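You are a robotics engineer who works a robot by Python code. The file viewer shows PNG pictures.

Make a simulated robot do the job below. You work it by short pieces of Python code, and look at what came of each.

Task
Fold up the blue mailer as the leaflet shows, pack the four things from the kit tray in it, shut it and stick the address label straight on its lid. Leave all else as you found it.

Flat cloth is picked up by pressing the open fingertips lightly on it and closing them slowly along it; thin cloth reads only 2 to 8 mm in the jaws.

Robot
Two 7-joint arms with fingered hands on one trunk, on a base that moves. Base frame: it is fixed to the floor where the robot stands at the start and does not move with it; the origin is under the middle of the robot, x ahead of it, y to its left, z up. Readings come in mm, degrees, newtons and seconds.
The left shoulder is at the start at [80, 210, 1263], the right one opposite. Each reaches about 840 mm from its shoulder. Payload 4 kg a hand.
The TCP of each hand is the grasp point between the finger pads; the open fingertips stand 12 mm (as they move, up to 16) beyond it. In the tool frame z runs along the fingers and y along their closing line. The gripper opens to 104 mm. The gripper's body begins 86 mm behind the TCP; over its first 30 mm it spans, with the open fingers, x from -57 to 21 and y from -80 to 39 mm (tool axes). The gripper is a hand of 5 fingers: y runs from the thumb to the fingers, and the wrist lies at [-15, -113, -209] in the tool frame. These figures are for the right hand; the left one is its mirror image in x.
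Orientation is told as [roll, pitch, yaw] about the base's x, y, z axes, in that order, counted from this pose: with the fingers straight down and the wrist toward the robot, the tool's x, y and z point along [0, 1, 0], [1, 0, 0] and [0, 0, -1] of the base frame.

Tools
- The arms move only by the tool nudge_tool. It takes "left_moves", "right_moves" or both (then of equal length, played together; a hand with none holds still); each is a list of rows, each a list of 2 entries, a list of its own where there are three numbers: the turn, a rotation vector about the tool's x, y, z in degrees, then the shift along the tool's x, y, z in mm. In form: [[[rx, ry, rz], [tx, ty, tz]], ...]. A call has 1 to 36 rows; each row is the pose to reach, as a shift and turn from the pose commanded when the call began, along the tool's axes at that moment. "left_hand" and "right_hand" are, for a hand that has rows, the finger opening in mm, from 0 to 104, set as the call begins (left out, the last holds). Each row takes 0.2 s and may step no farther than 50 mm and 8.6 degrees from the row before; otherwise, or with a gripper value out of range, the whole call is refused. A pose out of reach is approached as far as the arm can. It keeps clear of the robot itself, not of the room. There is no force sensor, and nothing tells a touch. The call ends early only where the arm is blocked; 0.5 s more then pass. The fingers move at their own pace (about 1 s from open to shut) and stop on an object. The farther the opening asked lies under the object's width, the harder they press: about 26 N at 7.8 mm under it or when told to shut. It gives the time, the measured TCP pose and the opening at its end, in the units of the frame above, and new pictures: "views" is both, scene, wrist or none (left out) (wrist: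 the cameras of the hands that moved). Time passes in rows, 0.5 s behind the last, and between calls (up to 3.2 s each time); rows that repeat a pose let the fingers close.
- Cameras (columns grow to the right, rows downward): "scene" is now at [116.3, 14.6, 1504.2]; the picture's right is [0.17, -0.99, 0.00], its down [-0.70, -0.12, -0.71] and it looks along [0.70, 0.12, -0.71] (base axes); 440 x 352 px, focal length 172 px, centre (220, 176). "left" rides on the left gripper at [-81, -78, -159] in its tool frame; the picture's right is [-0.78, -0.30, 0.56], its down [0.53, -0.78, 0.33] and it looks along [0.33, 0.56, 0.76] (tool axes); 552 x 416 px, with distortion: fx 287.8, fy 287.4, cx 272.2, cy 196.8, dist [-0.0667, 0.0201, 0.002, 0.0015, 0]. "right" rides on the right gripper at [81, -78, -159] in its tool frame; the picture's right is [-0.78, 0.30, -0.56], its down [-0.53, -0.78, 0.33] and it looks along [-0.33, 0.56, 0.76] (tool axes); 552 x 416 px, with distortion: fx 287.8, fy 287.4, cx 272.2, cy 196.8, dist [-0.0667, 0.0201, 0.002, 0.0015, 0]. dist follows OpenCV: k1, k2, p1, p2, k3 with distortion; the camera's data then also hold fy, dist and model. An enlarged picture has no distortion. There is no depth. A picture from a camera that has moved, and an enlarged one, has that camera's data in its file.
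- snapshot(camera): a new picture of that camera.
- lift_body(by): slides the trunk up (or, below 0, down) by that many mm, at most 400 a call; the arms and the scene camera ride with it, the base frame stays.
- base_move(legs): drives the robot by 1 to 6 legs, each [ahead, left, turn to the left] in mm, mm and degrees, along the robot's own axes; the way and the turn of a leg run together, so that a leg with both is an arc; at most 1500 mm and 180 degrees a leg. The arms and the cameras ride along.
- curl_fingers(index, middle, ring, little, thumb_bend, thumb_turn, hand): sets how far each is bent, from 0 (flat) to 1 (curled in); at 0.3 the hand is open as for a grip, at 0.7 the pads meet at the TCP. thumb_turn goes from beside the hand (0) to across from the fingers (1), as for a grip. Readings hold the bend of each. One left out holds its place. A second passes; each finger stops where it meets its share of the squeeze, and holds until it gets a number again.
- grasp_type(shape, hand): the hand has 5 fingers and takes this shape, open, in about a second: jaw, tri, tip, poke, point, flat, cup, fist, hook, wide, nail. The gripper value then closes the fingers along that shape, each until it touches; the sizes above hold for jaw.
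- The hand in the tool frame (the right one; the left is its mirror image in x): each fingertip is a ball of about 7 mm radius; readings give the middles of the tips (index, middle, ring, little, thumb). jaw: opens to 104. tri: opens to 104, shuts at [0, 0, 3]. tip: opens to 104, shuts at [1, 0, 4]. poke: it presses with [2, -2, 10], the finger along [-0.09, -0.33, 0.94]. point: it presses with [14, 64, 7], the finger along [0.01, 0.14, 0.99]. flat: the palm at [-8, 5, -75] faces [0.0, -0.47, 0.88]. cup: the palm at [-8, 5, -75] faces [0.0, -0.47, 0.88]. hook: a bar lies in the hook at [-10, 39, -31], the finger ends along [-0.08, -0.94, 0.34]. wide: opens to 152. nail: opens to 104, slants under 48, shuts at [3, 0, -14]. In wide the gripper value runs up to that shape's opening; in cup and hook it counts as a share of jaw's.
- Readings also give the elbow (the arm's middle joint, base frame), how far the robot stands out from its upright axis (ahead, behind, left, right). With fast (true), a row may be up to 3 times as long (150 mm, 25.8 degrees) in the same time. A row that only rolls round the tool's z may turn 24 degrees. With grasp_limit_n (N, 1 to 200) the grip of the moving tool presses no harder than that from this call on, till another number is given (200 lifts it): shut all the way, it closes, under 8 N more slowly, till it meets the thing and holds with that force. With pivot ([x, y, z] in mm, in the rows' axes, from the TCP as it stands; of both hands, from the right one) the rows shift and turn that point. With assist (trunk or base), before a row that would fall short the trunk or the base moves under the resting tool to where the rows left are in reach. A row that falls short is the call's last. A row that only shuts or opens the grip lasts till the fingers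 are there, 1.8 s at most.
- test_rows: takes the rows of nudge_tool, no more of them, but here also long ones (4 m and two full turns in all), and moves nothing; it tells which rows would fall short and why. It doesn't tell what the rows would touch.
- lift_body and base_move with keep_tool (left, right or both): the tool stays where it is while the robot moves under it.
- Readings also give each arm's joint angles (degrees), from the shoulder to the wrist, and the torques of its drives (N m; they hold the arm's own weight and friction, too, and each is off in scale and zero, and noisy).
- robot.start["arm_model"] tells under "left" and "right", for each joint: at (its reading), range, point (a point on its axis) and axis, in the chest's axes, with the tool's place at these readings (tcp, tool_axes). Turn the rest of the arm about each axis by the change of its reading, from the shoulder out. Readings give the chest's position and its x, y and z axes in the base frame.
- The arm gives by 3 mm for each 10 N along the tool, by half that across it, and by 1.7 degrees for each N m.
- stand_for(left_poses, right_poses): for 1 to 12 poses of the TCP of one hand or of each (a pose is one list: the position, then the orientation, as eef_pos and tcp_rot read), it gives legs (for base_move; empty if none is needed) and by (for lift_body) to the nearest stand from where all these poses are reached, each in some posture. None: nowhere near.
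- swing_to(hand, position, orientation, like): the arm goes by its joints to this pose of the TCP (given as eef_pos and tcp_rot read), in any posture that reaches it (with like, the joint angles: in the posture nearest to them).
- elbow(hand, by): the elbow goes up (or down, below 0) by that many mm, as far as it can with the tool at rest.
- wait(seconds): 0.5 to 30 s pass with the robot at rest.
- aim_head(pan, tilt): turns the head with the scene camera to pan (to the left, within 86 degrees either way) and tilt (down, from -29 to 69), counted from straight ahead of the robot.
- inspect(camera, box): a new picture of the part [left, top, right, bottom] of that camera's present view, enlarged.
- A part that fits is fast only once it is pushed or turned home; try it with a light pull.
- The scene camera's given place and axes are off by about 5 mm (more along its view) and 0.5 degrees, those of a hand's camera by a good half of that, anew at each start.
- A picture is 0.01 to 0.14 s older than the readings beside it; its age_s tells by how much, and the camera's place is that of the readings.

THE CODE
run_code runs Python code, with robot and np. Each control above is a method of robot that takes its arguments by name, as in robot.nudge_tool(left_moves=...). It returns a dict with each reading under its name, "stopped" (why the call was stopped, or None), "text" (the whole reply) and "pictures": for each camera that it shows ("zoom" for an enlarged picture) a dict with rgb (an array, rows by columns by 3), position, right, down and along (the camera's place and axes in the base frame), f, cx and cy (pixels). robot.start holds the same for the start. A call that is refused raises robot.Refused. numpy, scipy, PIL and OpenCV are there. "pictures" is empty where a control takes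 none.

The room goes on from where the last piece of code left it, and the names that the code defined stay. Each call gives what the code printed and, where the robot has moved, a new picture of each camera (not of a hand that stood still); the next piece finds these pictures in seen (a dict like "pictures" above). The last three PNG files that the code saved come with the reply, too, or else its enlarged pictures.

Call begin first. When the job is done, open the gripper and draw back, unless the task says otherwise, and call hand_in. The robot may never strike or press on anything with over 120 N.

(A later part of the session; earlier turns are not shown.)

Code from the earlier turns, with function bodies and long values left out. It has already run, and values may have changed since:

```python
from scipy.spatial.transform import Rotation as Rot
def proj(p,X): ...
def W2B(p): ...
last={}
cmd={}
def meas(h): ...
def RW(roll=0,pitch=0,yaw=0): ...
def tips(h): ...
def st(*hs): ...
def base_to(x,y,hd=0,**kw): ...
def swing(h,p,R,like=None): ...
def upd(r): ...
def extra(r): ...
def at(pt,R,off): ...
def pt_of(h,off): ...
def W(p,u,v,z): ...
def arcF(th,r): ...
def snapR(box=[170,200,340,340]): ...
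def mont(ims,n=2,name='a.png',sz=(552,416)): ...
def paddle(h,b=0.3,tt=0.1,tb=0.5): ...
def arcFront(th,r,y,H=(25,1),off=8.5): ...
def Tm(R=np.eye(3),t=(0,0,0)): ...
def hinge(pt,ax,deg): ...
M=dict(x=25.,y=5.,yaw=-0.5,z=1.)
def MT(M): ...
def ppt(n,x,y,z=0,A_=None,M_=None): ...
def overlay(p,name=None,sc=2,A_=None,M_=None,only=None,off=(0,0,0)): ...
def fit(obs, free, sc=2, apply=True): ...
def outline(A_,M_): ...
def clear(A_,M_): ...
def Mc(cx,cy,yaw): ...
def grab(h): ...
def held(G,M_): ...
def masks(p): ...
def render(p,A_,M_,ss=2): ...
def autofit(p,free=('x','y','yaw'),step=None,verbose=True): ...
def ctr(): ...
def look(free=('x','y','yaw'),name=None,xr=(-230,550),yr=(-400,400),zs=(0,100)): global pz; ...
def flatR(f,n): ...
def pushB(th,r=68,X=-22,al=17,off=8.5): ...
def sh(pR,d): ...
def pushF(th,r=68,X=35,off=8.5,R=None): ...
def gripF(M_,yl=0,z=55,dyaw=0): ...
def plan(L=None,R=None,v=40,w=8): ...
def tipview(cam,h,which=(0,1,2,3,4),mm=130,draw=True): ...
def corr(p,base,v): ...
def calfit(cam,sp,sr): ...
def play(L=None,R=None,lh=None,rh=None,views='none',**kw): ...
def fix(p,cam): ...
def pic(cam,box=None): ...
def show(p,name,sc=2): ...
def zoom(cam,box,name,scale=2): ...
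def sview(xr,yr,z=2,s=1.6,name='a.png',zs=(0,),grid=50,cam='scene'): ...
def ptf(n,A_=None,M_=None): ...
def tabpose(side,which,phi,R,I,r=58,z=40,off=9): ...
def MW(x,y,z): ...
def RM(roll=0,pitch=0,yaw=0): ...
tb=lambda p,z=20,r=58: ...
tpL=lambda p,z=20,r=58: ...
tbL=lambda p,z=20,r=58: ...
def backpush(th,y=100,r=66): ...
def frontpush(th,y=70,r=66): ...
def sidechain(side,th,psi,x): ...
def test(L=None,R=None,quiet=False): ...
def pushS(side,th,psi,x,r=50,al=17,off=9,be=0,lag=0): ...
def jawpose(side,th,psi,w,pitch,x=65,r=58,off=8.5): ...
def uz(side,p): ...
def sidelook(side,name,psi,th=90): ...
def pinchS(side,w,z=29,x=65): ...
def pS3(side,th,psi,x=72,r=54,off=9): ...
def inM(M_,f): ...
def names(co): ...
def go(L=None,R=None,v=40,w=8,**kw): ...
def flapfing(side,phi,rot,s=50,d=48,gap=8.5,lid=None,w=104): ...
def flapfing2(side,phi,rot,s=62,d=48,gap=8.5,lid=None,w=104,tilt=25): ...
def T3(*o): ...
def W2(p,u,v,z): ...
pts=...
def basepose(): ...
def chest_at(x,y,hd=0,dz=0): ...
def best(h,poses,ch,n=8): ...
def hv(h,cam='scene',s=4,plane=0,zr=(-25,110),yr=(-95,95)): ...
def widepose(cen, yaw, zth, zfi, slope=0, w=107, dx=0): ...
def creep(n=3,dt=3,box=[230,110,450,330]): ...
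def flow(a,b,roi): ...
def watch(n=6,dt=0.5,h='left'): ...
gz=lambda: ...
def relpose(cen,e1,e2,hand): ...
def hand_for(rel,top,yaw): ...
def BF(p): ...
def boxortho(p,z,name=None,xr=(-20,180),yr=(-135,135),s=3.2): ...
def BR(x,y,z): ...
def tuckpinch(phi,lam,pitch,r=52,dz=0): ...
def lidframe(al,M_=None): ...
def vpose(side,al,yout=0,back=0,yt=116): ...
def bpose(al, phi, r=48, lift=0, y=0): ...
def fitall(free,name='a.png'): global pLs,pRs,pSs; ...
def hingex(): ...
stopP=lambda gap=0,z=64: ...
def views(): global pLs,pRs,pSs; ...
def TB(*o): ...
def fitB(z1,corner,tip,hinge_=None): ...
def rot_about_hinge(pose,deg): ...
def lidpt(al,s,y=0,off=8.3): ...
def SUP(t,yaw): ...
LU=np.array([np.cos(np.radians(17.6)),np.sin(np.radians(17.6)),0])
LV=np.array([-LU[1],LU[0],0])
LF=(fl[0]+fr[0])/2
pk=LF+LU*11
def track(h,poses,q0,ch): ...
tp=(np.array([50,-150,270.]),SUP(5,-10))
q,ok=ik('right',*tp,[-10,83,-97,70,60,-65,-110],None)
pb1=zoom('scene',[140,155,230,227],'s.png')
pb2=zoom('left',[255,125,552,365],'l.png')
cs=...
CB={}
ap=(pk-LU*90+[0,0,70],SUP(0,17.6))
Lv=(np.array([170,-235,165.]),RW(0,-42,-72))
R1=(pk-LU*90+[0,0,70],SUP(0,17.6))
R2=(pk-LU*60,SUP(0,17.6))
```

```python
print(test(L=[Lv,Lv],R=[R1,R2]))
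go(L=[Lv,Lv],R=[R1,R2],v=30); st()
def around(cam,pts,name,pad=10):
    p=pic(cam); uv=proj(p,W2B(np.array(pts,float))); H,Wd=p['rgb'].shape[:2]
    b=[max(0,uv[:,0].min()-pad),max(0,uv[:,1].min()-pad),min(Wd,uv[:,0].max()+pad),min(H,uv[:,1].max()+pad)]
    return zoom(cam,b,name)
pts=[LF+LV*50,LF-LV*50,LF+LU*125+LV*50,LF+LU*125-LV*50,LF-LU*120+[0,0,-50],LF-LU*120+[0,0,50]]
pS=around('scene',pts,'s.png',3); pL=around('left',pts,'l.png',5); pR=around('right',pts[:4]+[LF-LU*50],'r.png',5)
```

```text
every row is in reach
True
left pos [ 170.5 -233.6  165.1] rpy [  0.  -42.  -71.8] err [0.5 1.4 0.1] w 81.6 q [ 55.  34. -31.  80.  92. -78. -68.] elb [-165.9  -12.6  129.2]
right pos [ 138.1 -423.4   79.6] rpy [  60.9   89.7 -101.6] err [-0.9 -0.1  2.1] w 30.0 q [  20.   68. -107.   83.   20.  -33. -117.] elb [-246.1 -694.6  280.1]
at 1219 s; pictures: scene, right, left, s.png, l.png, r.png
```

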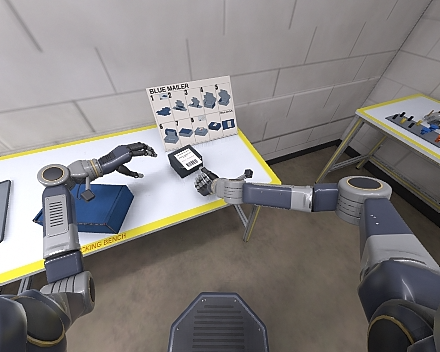

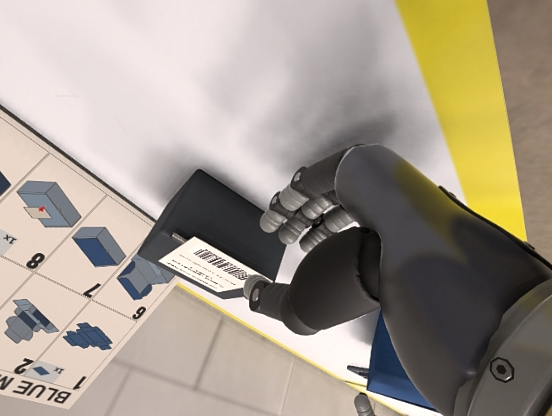

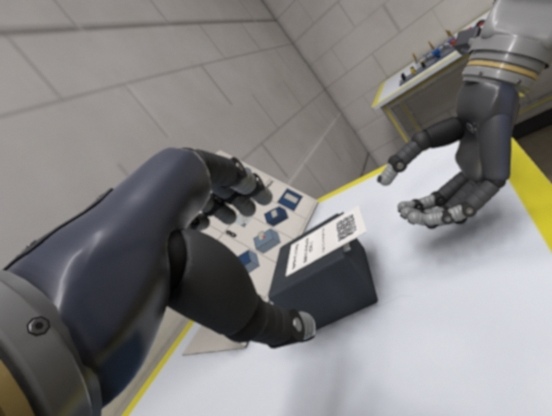

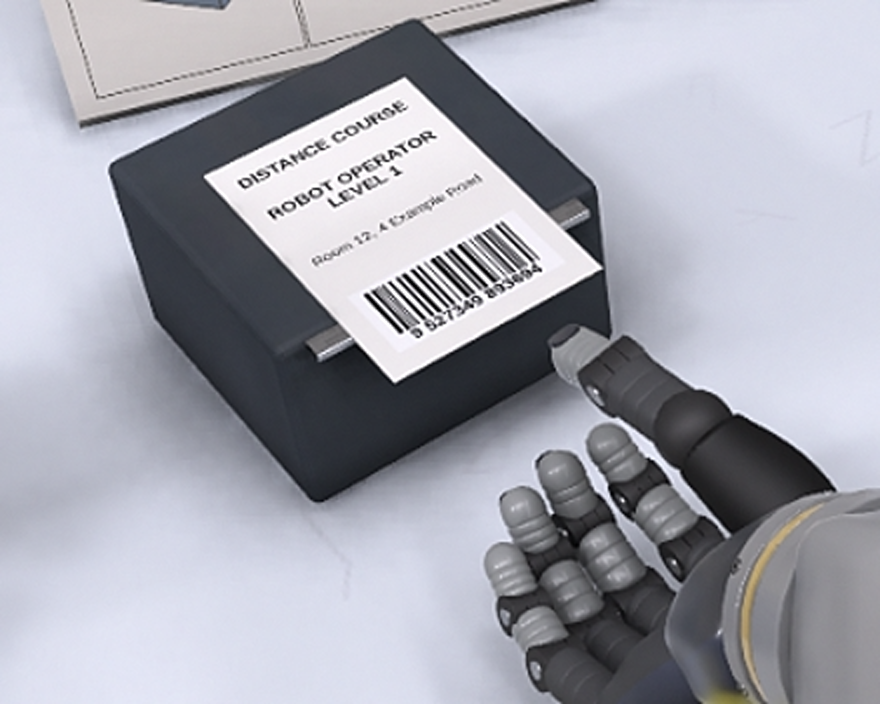

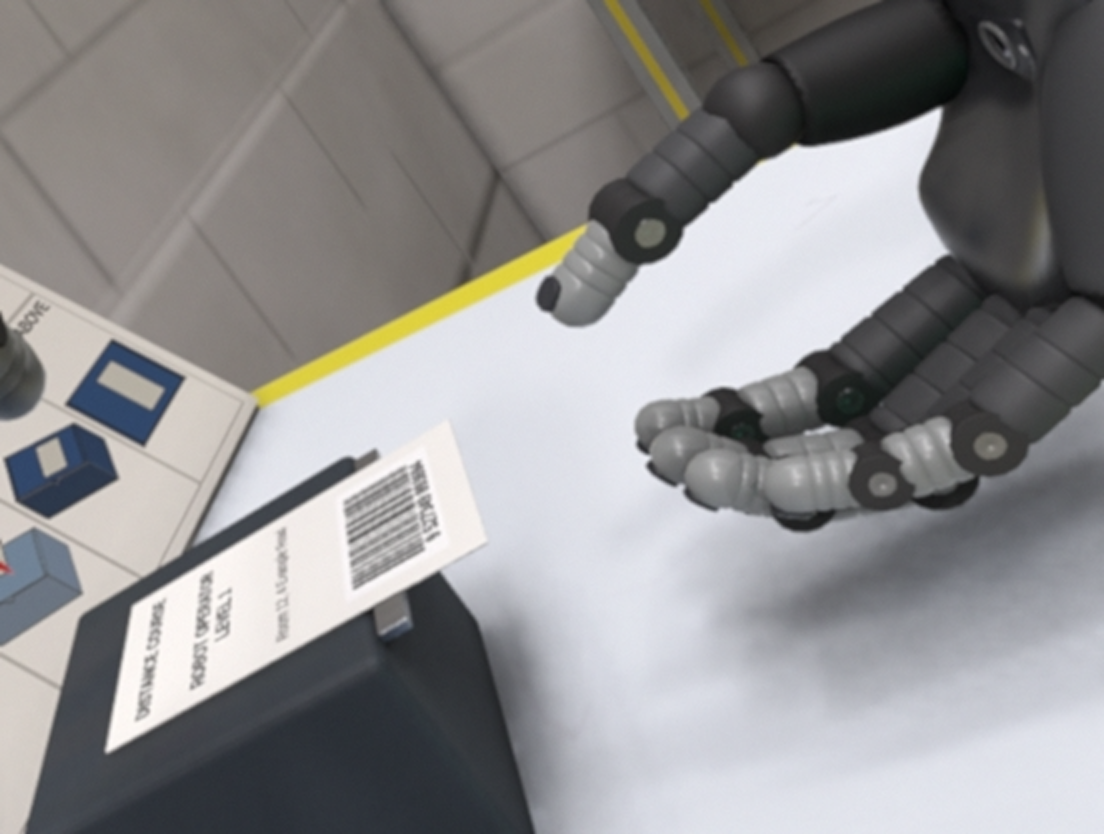

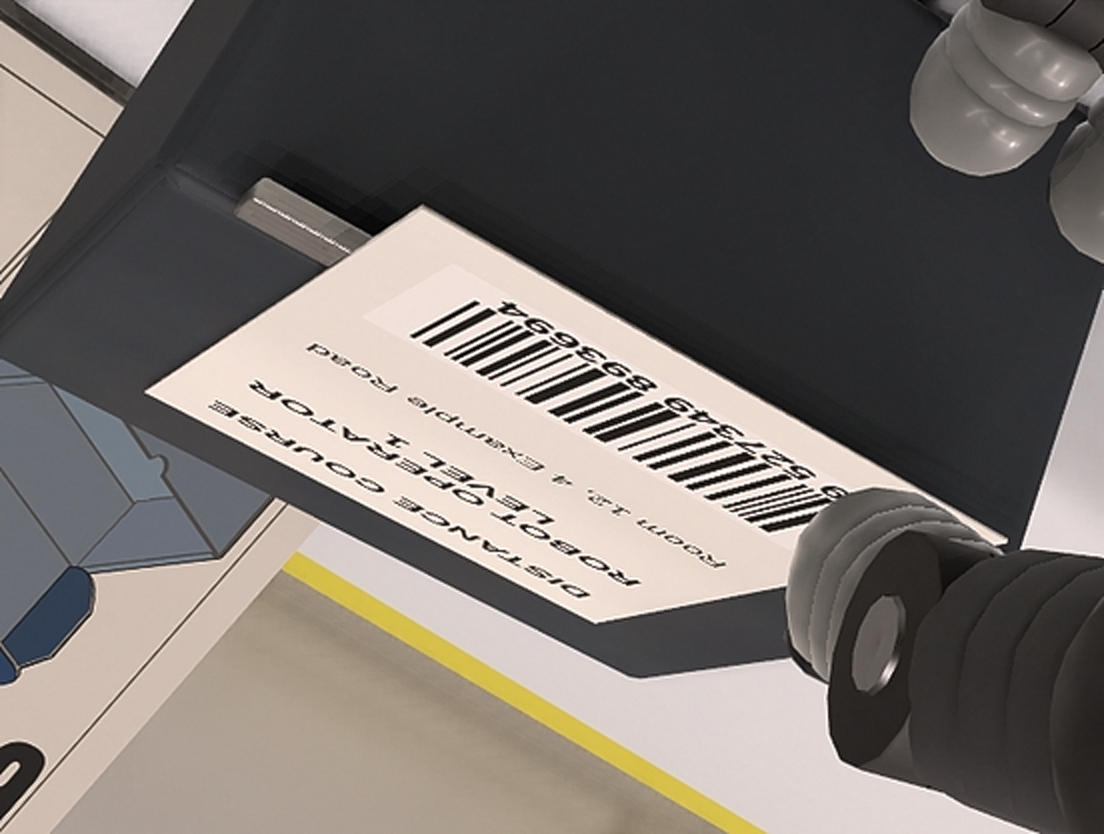

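```python
o={'FL':((395,383),(487,542),(1007,543)),'FR':((602,267),(447,421),(421,207)),'BL':((205,176),(106,752),(596,623)),'BR':((405,77),(132,603),(145,391))}
LC={}
for k,(a,b,c) in o.items():
    X,res=T3((pS,*a),(pL,*b),(pR,*c)); LC[k]=X; print(k,X,res, T3((pS,*a),(pR,*c))[0], T3((pL,*b),(pR,*c))[0])
u=(LC['BL']+LC['BR']-LC['FL']-LC['FR'])/2; print(np.linalg.norm(u),np.degrees(np.arctan2(u[1],u[0])))
LF2=(LC['FL']+LC['FR'])/2; print(LF2, (LF2-LF)@LU,(LF2-LF)@LV)
for X in (T3((pS,589,209),(pR,250,196))[0],T3((pS,317,352),(pL,411,619))[0]): print(X,(X-LF2)@LU,(X-LF2)@LV)
print(tips('right'))
print(T3((pS,572,355),(pL,578,292)),T3((pS,608,445),(pL,661,424),(pR,975,110)))
```

```text
FL [ 174.2 -372.3   76.7] [1.0, 1.9, 1.4] [ 172.7 -372.7   76.6] [ 174.6 -371.5   76.9]
FR [ 198.9 -445.1   75.9] [0.5, 1.4, 1.0] [ 198.3 -445.1   75.5] [ 199.2 -444.8   76.1]
BL [ 282.5 -337.8   77. ] [0.7, 1.5, 1.3] [ 281.7 -338.1   76.6] [ 282.7 -337.3   77.1]
BR [ 306.4 -410.6   77.1] [0.3, 1.7, 1.4] [ 306.9 -410.4   75.9] [ 306.6 -410.7   77.2]
113.31350228225772 17.701368961355122
[ 186.5 -408.7   76.3] 0.6947719172643785 -0.3966941588159121
[ 225.6 -449.3   74.5] 24.987053765029604 -50.54240325646611
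[ 194.2 -354.2   76.2] 23.72582539865412 49.630341638604975
[[ 143.4 -428.1   57.3]
 [ 138.6 -411.5   57.7]
 [ 129.7 -397.5   56.4]
 [ 114.6 -387.    55.5]
 [ 141.3 -422.7  103. ]]
(array([ 139.9, -419.9,  105.5]), [0.8, 0.8]) (array([ 143.3, -428.2,   58.8]), [0.7, 1.9, 1.2])
at 1219 s; pictures: none, as the robot has not moved
```

```python
LU=np.array([np.cos(np.radians(17.7)),np.sin(np.radians(17.7)),0]); LV=np.array([-LU[1],LU[0],0]); LF=np.array([186.5,-408.7,76.3])
def servo(h,tgt,n=2,v=10):
    for i in range(n):
        e=tgt[0]-meas(h)[0]
        if np.linalg.norm(e)<0.4: break
        go(**{'L' if h=='left' else 'R':[(cmd[h][0]+e,tgt[1])]},v=v)
    print(h,'meas',meas(h)[0],'err',meas(h)[0]-tgt[0])
Rp=SUP(0,17.7)
go(R=[(LF-LU*25+[0,0,-2],Rp)],v=15,rh=20)
servo('right',(LF-LU*25,Rp))
go(R=[sh(cmd['right'],LU*31.5)],v=8)
servo('right',(LF+LU*6.8,Rp))
st()
tp_=tips('right'); print(np.c_[(tp_-LF)@LU,(tp_-LF)@LV,tp_[:,2]-LF[2]]); print(last['right_bend'])
pts=[LF+LV*50,LF-LV*50,LF+LU*60+LV*50,LF+LU*60-LV*50,LF-LU*40+[0,0,-30],LF-LU*40+[0,0,30]]
pL=around('left',pts,'l.png',5); pR=around('right',pts[:4]+[LF-LU*10],'r.png',5)
```

```text
right meas [ 163.1 -417.6   77. ] err [ 0.5 -1.3  0.7]
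right meas [ 193.1 -406.6   76.2] err [ 0.2  0.1 -0.1]
left pos [ 170.4 -233.5  165.1] rpy [  0.  -42.  -71.8] err [0.4 1.5 0.1] w 81.6 q [ 55.  34. -31.  80.  92. -78. -68.] elb [-163.5  -16.5  132.9]
right pos [ 193.1 -406.6   76.2] rpy [-150.7   89.8   47. ] err [0.5 0.7 1. ] w 20.2 q [   9.   70. -105.   68.   28.  -27. -119.] elb [-210.1 -659.   291.6]
[[ 11.5  -5.7 -16.8]
 [ 11.2  10.9 -16.9]
 [  6.9  27.1 -17.9]
 [ -4.6  42.7 -19.7]
 [  9.5   1.1  17.7]]
[0.62, 0.62, 0.62, 0.62, 0.62, 1.0]
at 1223 s; pictures: scene, right, l.png, r.png
```

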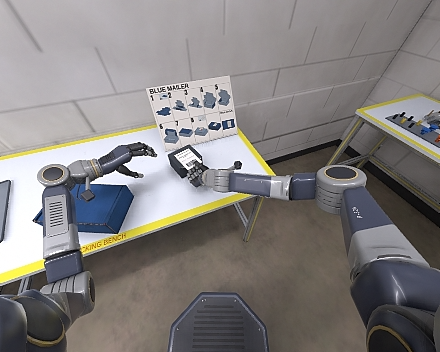

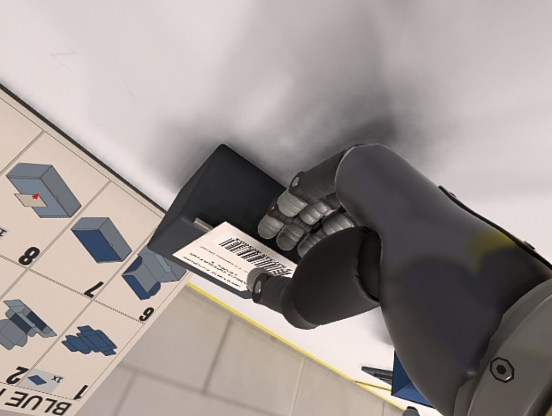

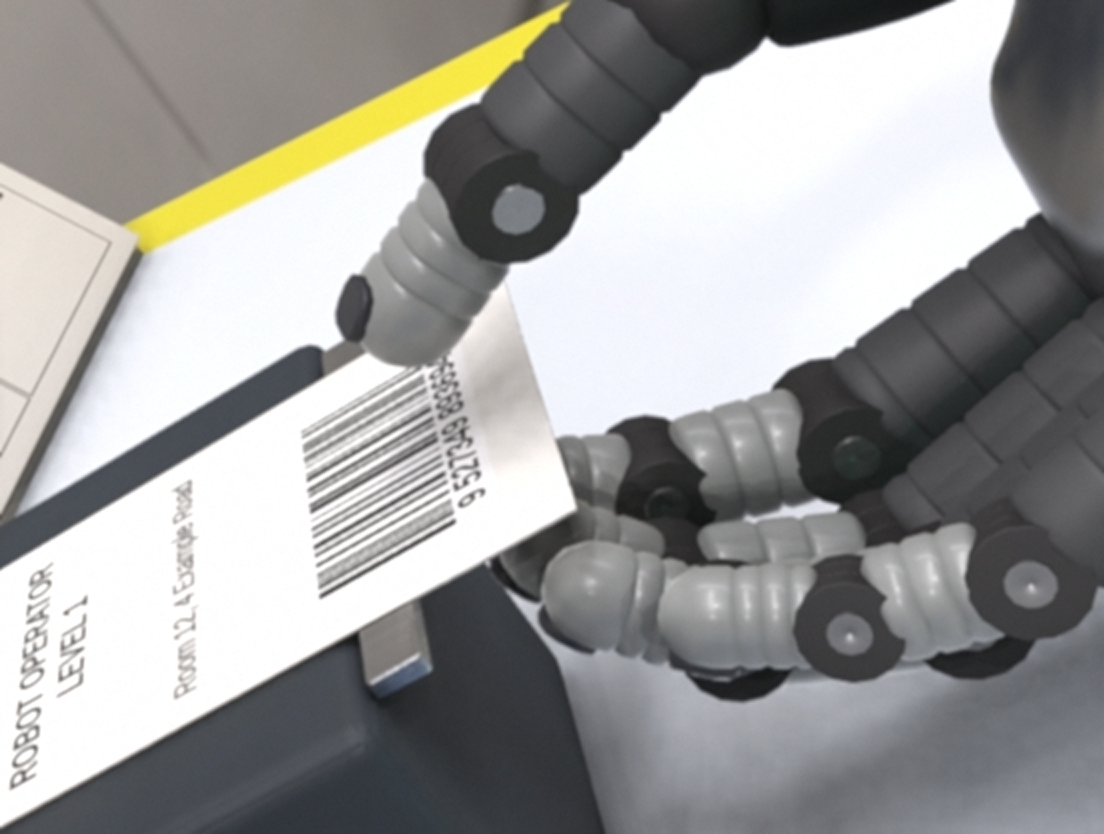

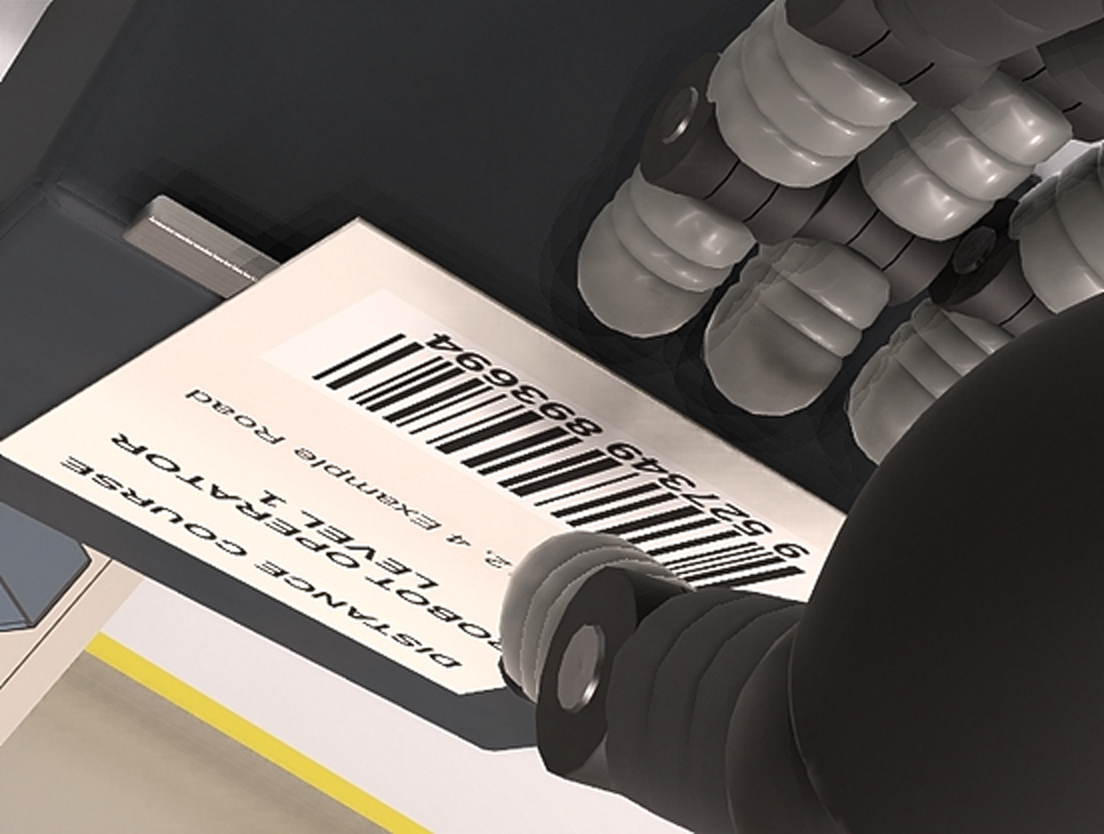

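```python
go(R=[None],grasp_limit_n=15)
def lrel():
    t=tips('right'); print(np.c_[(t-LF)@LU,(t-LF)@LV,t[:,2]-LF[2]], last['right_bend'], last['right_grip_width'])
upd(robot.curl_fingers(hand='right',index=.675,middle=.675,ring=.675,little=.62,thumb_bend=.675,thumb_turn=1.0)); lrel()
upd(robot.curl_fingers(hand='right',index=.73,middle=.73,ring=.695,thumb_bend=.73,thumb_turn=1.0)); lrel()
upd(robot.wait(seconds=1)); lrel(); st()
pts=[LF+LV*50,LF-LV*50,LF+LU*120+LV*50,LF+LU*120-LV*50,LF-LU*40+[0,0,-30],LF-LU*40+[0,0,30]]
pL=around('left',pts,'l.png',5); pR=around('right',pts[:4]+[LF-LU*10],'r.png',5)
```

```text
[[ 11.3  -6.  -11.2]
 [ 10.6  11.  -11. ]
 [  6.8  27.3 -12. ]
 [ -4.3  42.8 -19.6]
 [ 10.1  -0.3  12. ]] [0.67, 0.67, 0.67, 0.62, 0.66, 1.0] 9.1
[[  8.1  -6.   -2.7]
 [  6.7  11.2  -1.9]
 [  6.8  26.3  -8.9]
 [ -3.9  41.4 -19.2]
 [ 10.   -1.6   8.3]] [0.72, 0.73, 0.69, 0.62, 0.7, 1.0] 0.0
[[  8.2  -6.9  -2.9]
 [  6.7  11.3  -2.1]
 [  6.7  26.4  -9.1]
 [ -4.   41.5 -19.4]
 [ 10.   -1.4   8.1]] [0.72, 0.73, 0.69, 0.62, 0.7, 1.0] 0.0
left pos [ 170.4 -233.4  165.1] rpy [  0.  -42.  -71.8] err [0.4 1.6 0.1] w 81.6 q [ 55.  34. -31.  80.  92. -78. -68.] elb [-163.5  -16.5  132.9]
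right pos [ 193.2 -406.5   76.4] rpy [-165.2   89.8   32.4] err [0.5 0.8 1.2] w 0.0 q [   9.   70. -105.   68.   28.  -27. -119.] elb [-210.1 -659.   291.6]
at 1226 s; pictures: scene, right, l.png, r.png
```

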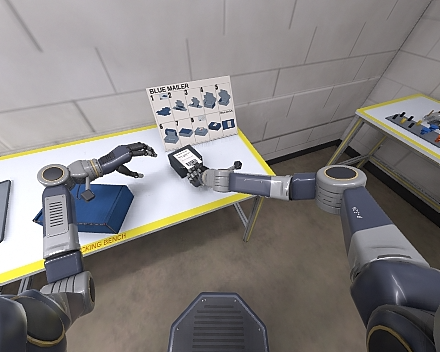

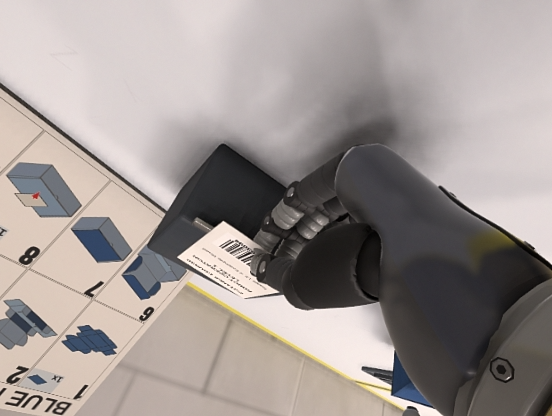

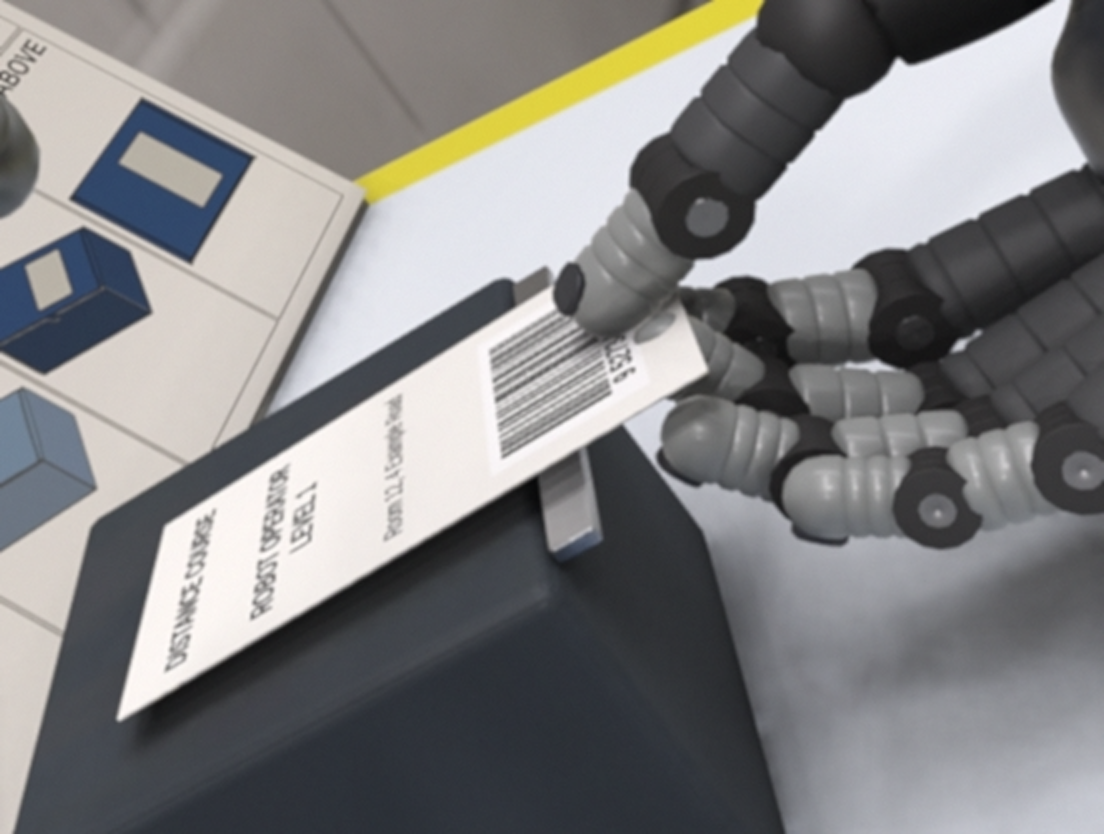

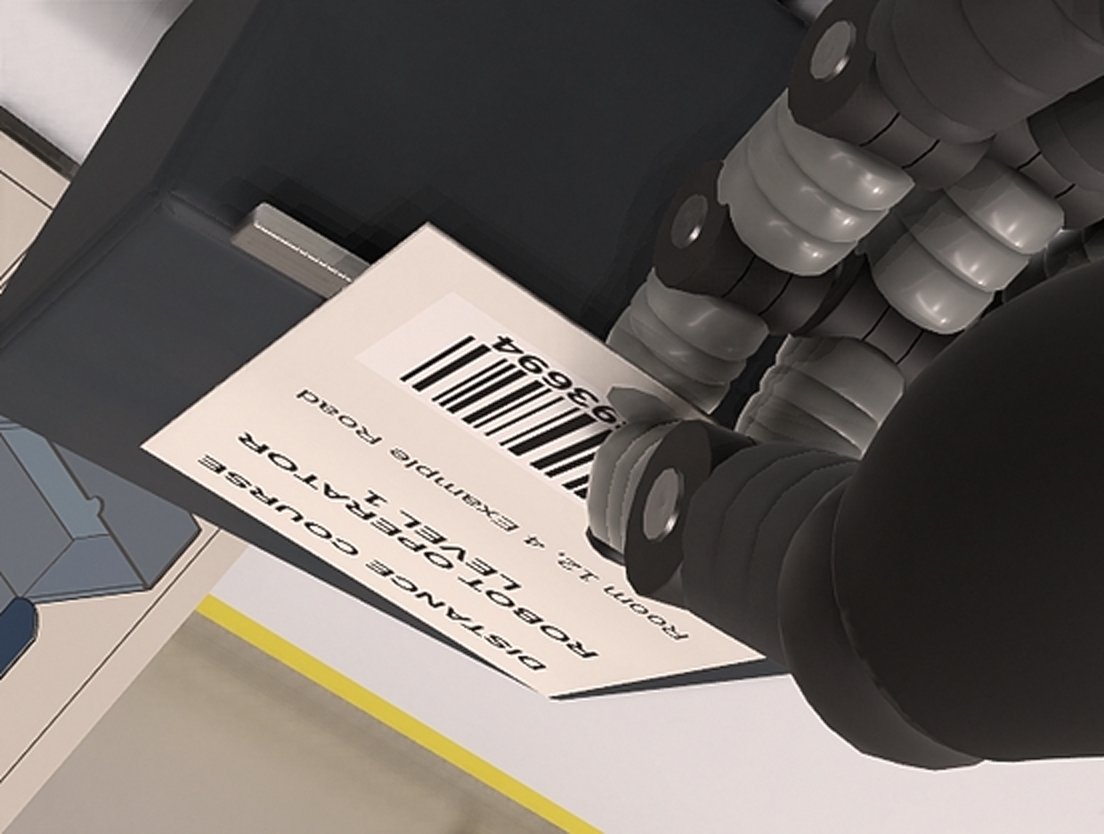

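```python
upd(robot.curl_fingers(hand='right',index=.712,middle=.712)); lrel()
upd(robot.wait(seconds=1)); lrel()
pL=around('left',pts,'l.png',5); pR=around('right',pts[:4]+[LF-LU*10],'r.png',5)
```

```text
[[  8.   -7.4  -3.8]
 [  9.3  10.8  -5.3]
 [  6.8  26.3  -9.2]
 [ -4.   41.5 -19.5]
 [  9.7   0.9   9.4]] [0.72, 0.71, 0.69, 0.62, 0.7, 1.0] 0.0
[[  8.1  -7.3  -3.8]
 [  9.3  10.9  -5.3]
 [  6.8  26.4  -9.2]
 [ -3.9  41.5 -19.5]
 [  9.8   1.    9.4]] [0.72, 0.71, 0.69, 0.62, 0.7, 1.0] 0.0
at 1228 s; pictures: scene, right, l.png, r.png
```

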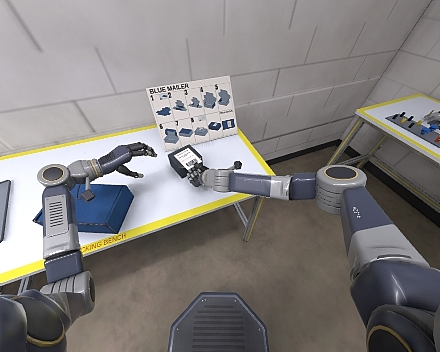

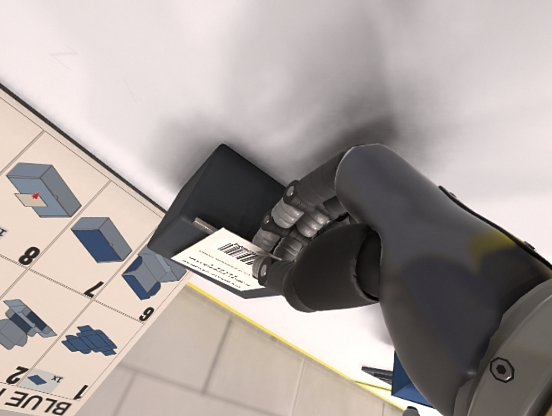

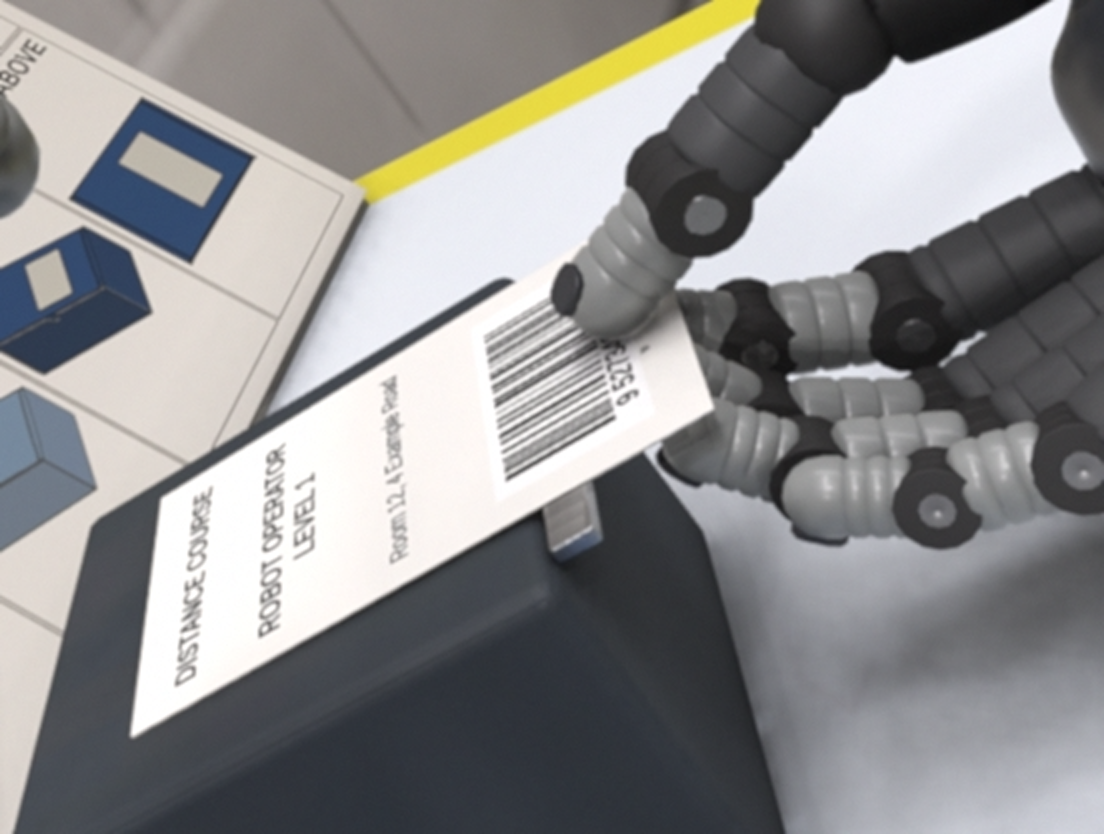

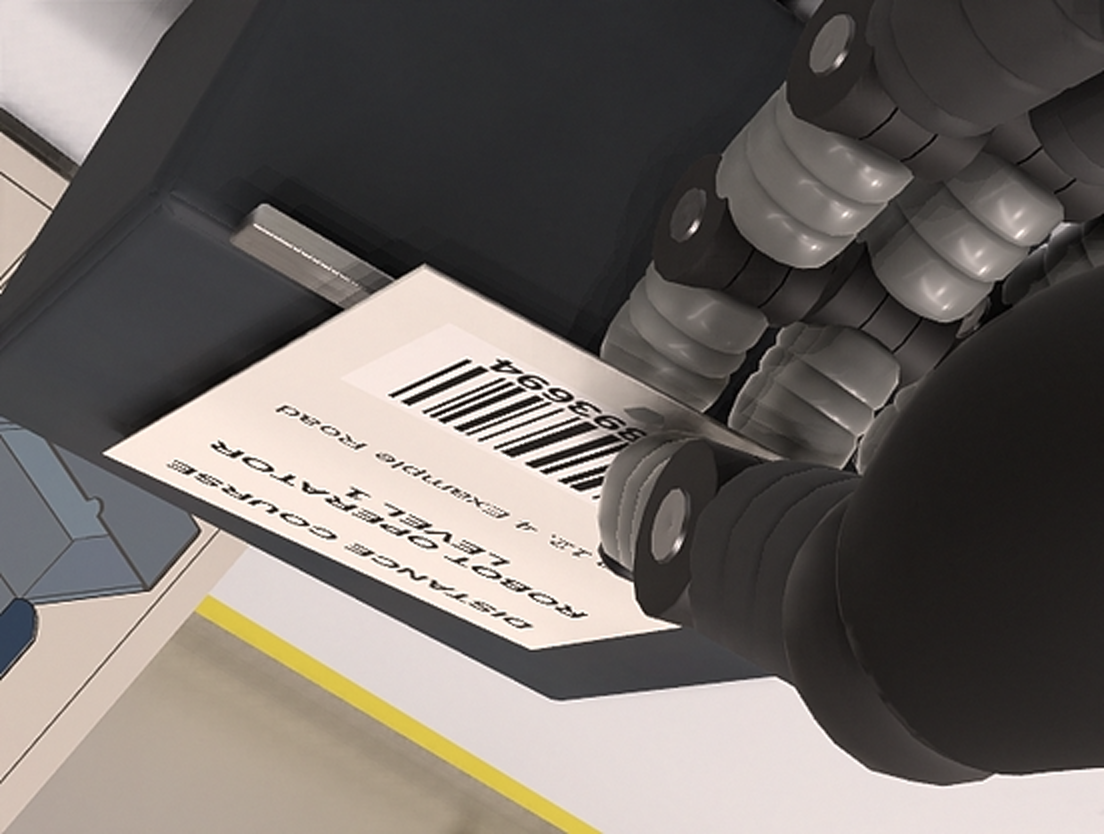

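```python
go(R=[sh(cmd['right'],np.array([0,0,12.])),sh(cmd['right'],np.array([0,0,35.]))],v=4); lrel()
pts=[LF+LV*50,LF-LV*50,LF+LU*125+LV*50,LF+LU*125-LV*50,LF-LU*30+[0,0,70],LF+LU*125+[0,0,50]]
pL=around('left',pts,'l.png',5); pR=around('right',[p_+[0,0,35] for p_ in pts[:4]]+[LF+LU*120],'r.png',15); pS=around('scene',pts,'s.png',3)
```

```text
[[ 5.3 -6.8 30.2]
 [ 6.5 11.4 28.7]
 [ 4.  26.9 24.8]
 [-6.7 42.  14.5]
 [ 6.9  1.5 43.4]] [0.72, 0.71, 0.69, 0.62, 0.7, 1.0] 0.0
at 1230 s; pictures: scene, right, l.png, r.png, s.png
```

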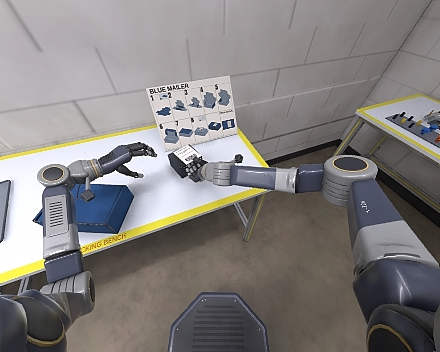

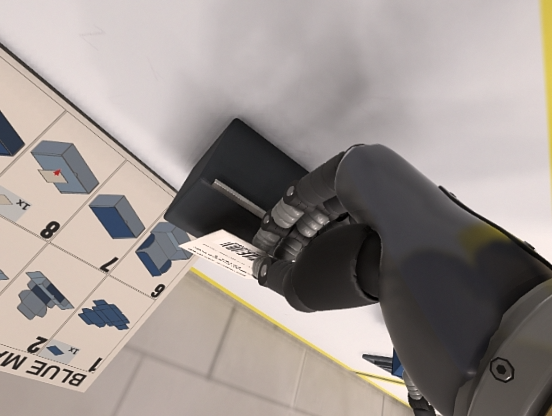

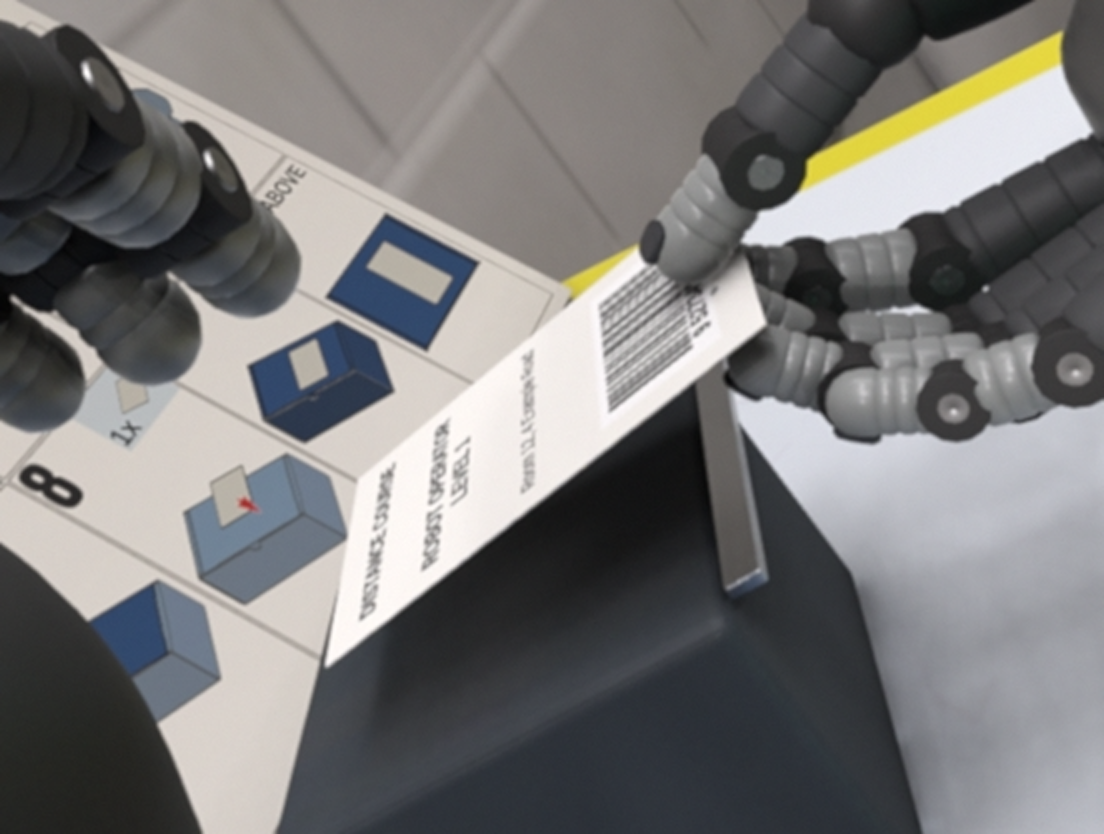

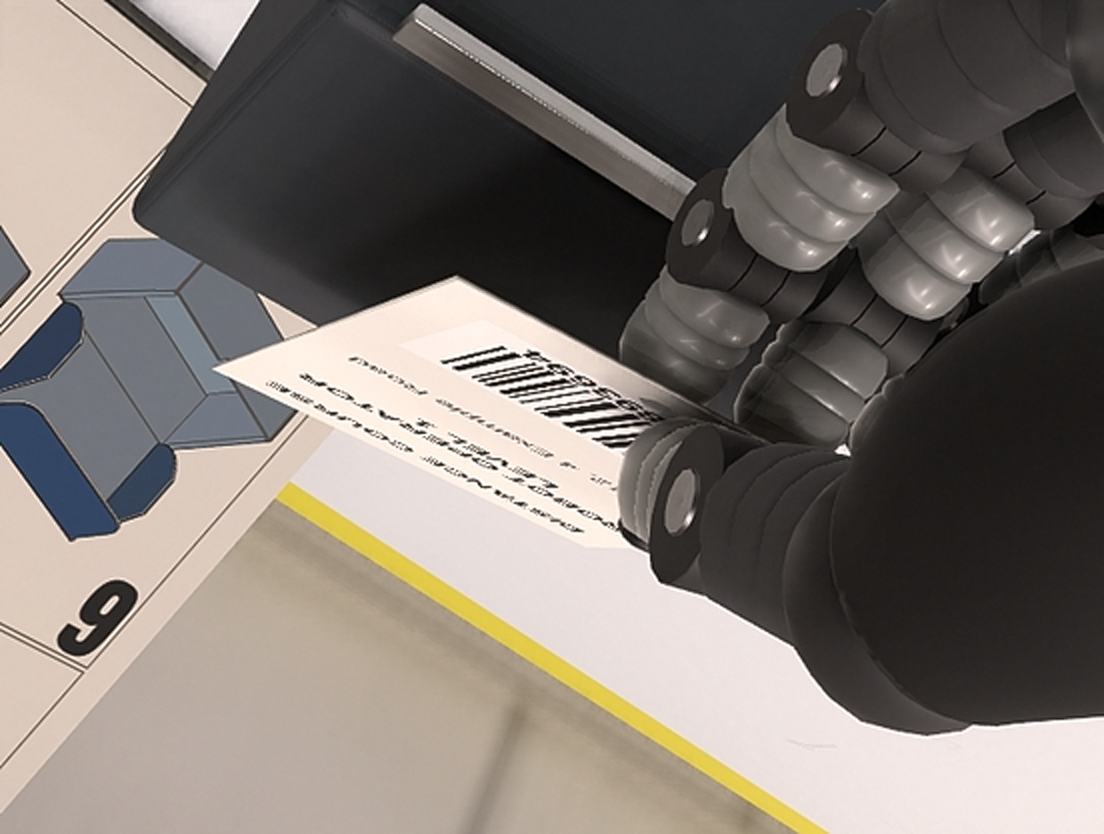

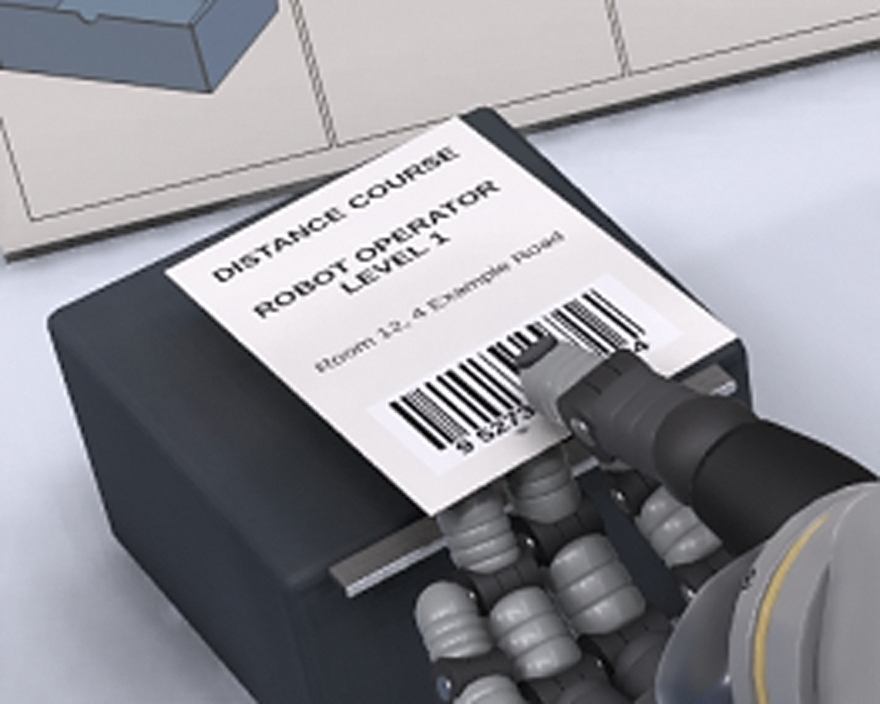

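```python
o={'FL':((pS,431,516),(pL,767,323)),'FR':((pS,738,339),(pR,458,277)),'BL':((pS,165,271),(pL,326,668),(pR,590,547)),'BR':((pS,456,115),(pL,358,478),(pR,213,370))}
p_,R_=meas('right'); LT={}
for k,v in o.items():
    X,res=T3(*v); LT[k]=R_.T@(X-p_); print(k,X,res,'tool',LT[k])
LMOD={'FL':np.array([0,37.5,0]),'FR':np.array([0,-37.5,0]),'BL':np.array([113,37.5,0]),'BR':np.array([113,-37.5,0])}
def kabsch(P,Q):
    P=np.array(P,float);Q=np.array(Q,float); a,b=P.mean(0),Q.mean(0); U,S,Vt=np.linalg.svd((Q-b).T@(P-a)); d=np.sign(np.linalg.det(U@Vt)); Rr=U@np.diag([1,1,d])@Vt
    return b-Rr@a,Rr
lt,lR=kabsch([LMOD[k] for k in LT],[LT[k] for k in LT]); print(lt,np.round(lR,3))
print(Rot.from_matrix(R_@lR).as_euler('xyz',degrees=True))
upd(robot.wait(seconds=5)); lrel()
pR2=around('right',[p_+[0,0,35] for p_ in pts[:4]]+[LF+LU*120],'r.png',15)
```

```text
FL [ 172.8 -372.2  112.2] [1.1, 1.1] tool [-38.3  -1.8  -6.4]
FR [ 195.8 -444.4  115.5] [0.5, 0.5] tool [37.4 -5.2 -6.3]
BL [ 279.7 -336.9   98. ] [0.8, 1.0, 0.7] tool [-39.6  12.5 106.2]
BR [ 304.3 -409.7  101.8] [0.6, 0.9, 0.3] tool [ 37.2   8.7 107.6]
[-0.5 -3.5 -5.8] [[-0.  -1.  -0. ]
 [ 0.1  0.  -1. ]
 [ 1.  -0.   0.1]]
[-2.7  7.  17.9]
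[[ 5.4 -7.1 30.3]
 [ 6.7 11.1 28.8]
 [ 4.2 26.6 24.9]
 [-6.6 41.8 14.6]
 [ 7.1  1.2 43.5]] [0.72, 0.71, 0.69, 0.62, 0.7, 1.0] 0.0
at 1235 s; pictures: scene, r.png
```

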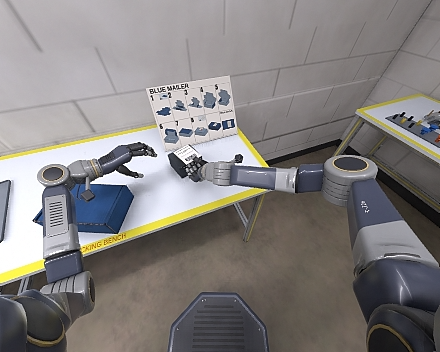

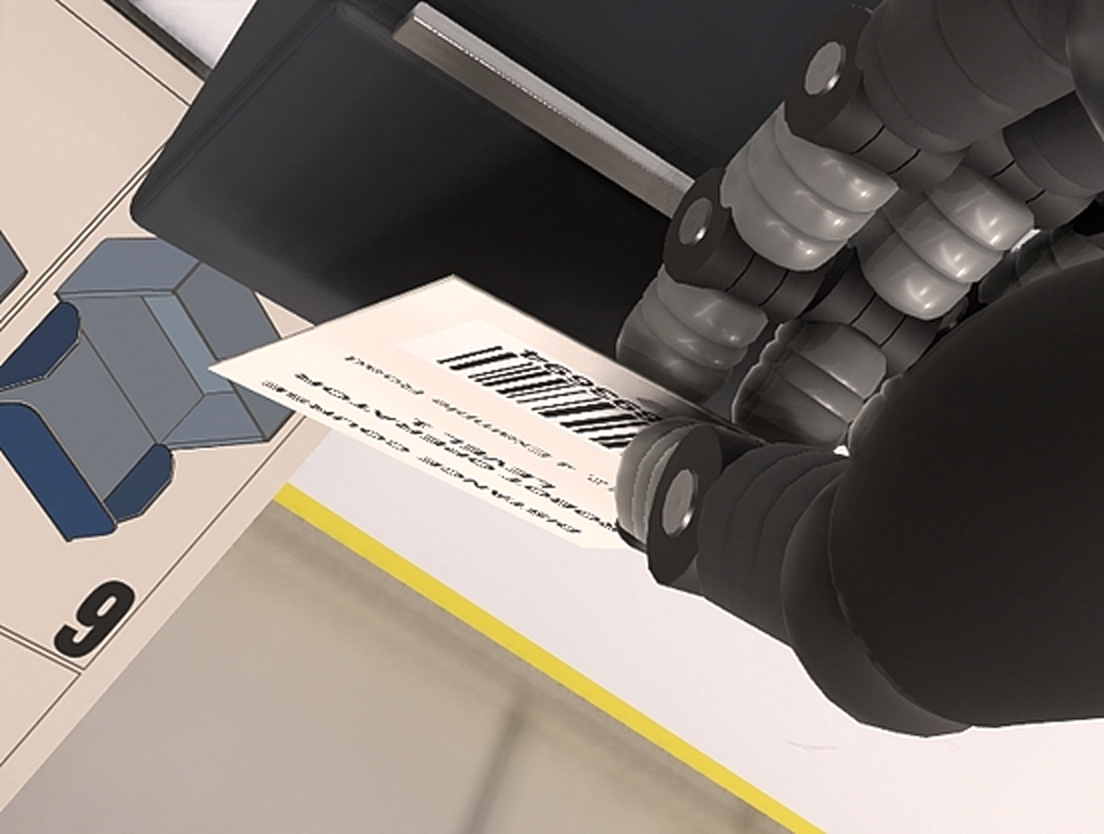

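```python
Rr=[(cmd['right'][0]+[0,0,40],Rp),(cmd['right'][0]-LU*70+[0,0,100],Rp)]
Ll=[(cmd['left'][0]+[0,0,50],cmd['left'][1]),(np.array([130,-170,270.]),RW(0,-15,-72))]
print(test(L=Ll,R=Rr))
go(L=Ll,R=Rr,v=15,w=4); st(); print(last['right_bend'])
r=base_to(-340,255,-40); st(); print(last['right_bend'],np.round(tips('right'),1))
```

```text
every row is in reach
True
left pos [ 130.  -168.1  271.1] rpy [  0.3 -15.  -72. ] err [0.  1.9 1.1] w 81.6 q [ 61.  59. -36.  91.  86. -97. -37.] elb [-102.5   60.6  220.4]
right pos [ 124.5 -427.7  210.9] rpy [-151.3   89.9   46.2] err [-1.5  0.9  0.7] w 0.0 q [  23.   88. -102.   97.   41.  -40. -119.] elb [-242.6 -724.2  386.4]
[0.72, 0.71, 0.69, 0.62, 0.7, 1.0]
base [-330.9  261.5] -41.1 None
left pos [236.1 171.3 268.1] rpy [  0.1 -14.8 -91.5] err [0. 0. 0.] w 81.6 q [ 61.  59. -36.  91.  86. -97. -37.] elb [ 95.5 465.3 223. ]
right pos [145.7 -72.9 210. ] rpy [-145.1   89.9   33.1] err [0. 0. 0.] w 0.0 q [  23.   88. -102.   97.   41.  -40. -119.] elb [-301.5 -227.9  383.7]
[0.72, 0.71, 0.69, 0.62, 0.7, 1.0] [[146.4 -80.3 206.2]
 [148.1 -62.2 204.7]
 [146.1 -46.6 200.8]
 [135.8 -31.2 190.5]
 [148.3 -72.1 219.4]]
at 1242 s; pictures: scene, right, left
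```

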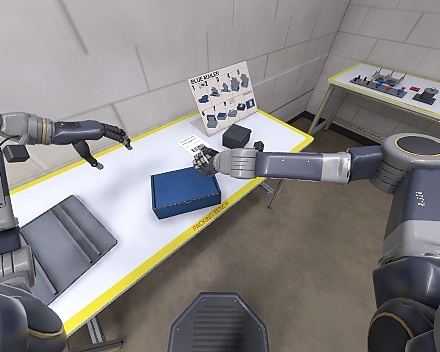

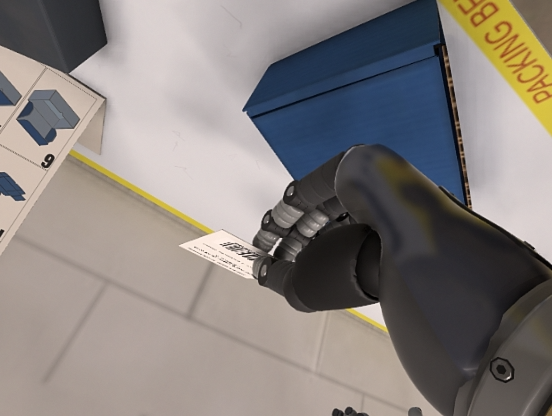

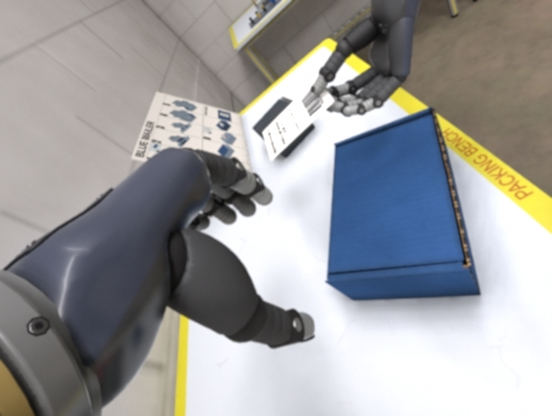

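```python
bp=[MW(x,y,z) for x in (-5,170) for y in (-128,128) for z in (0,88)]
pS=around('scene',bp,'s.png',2); pL=around('left',bp,'l.png',2); pR=zoom('right',[230,0,510,212],'r.png')
```

```text
at 1242 s; pictures: s.png, l.png, r.png
```

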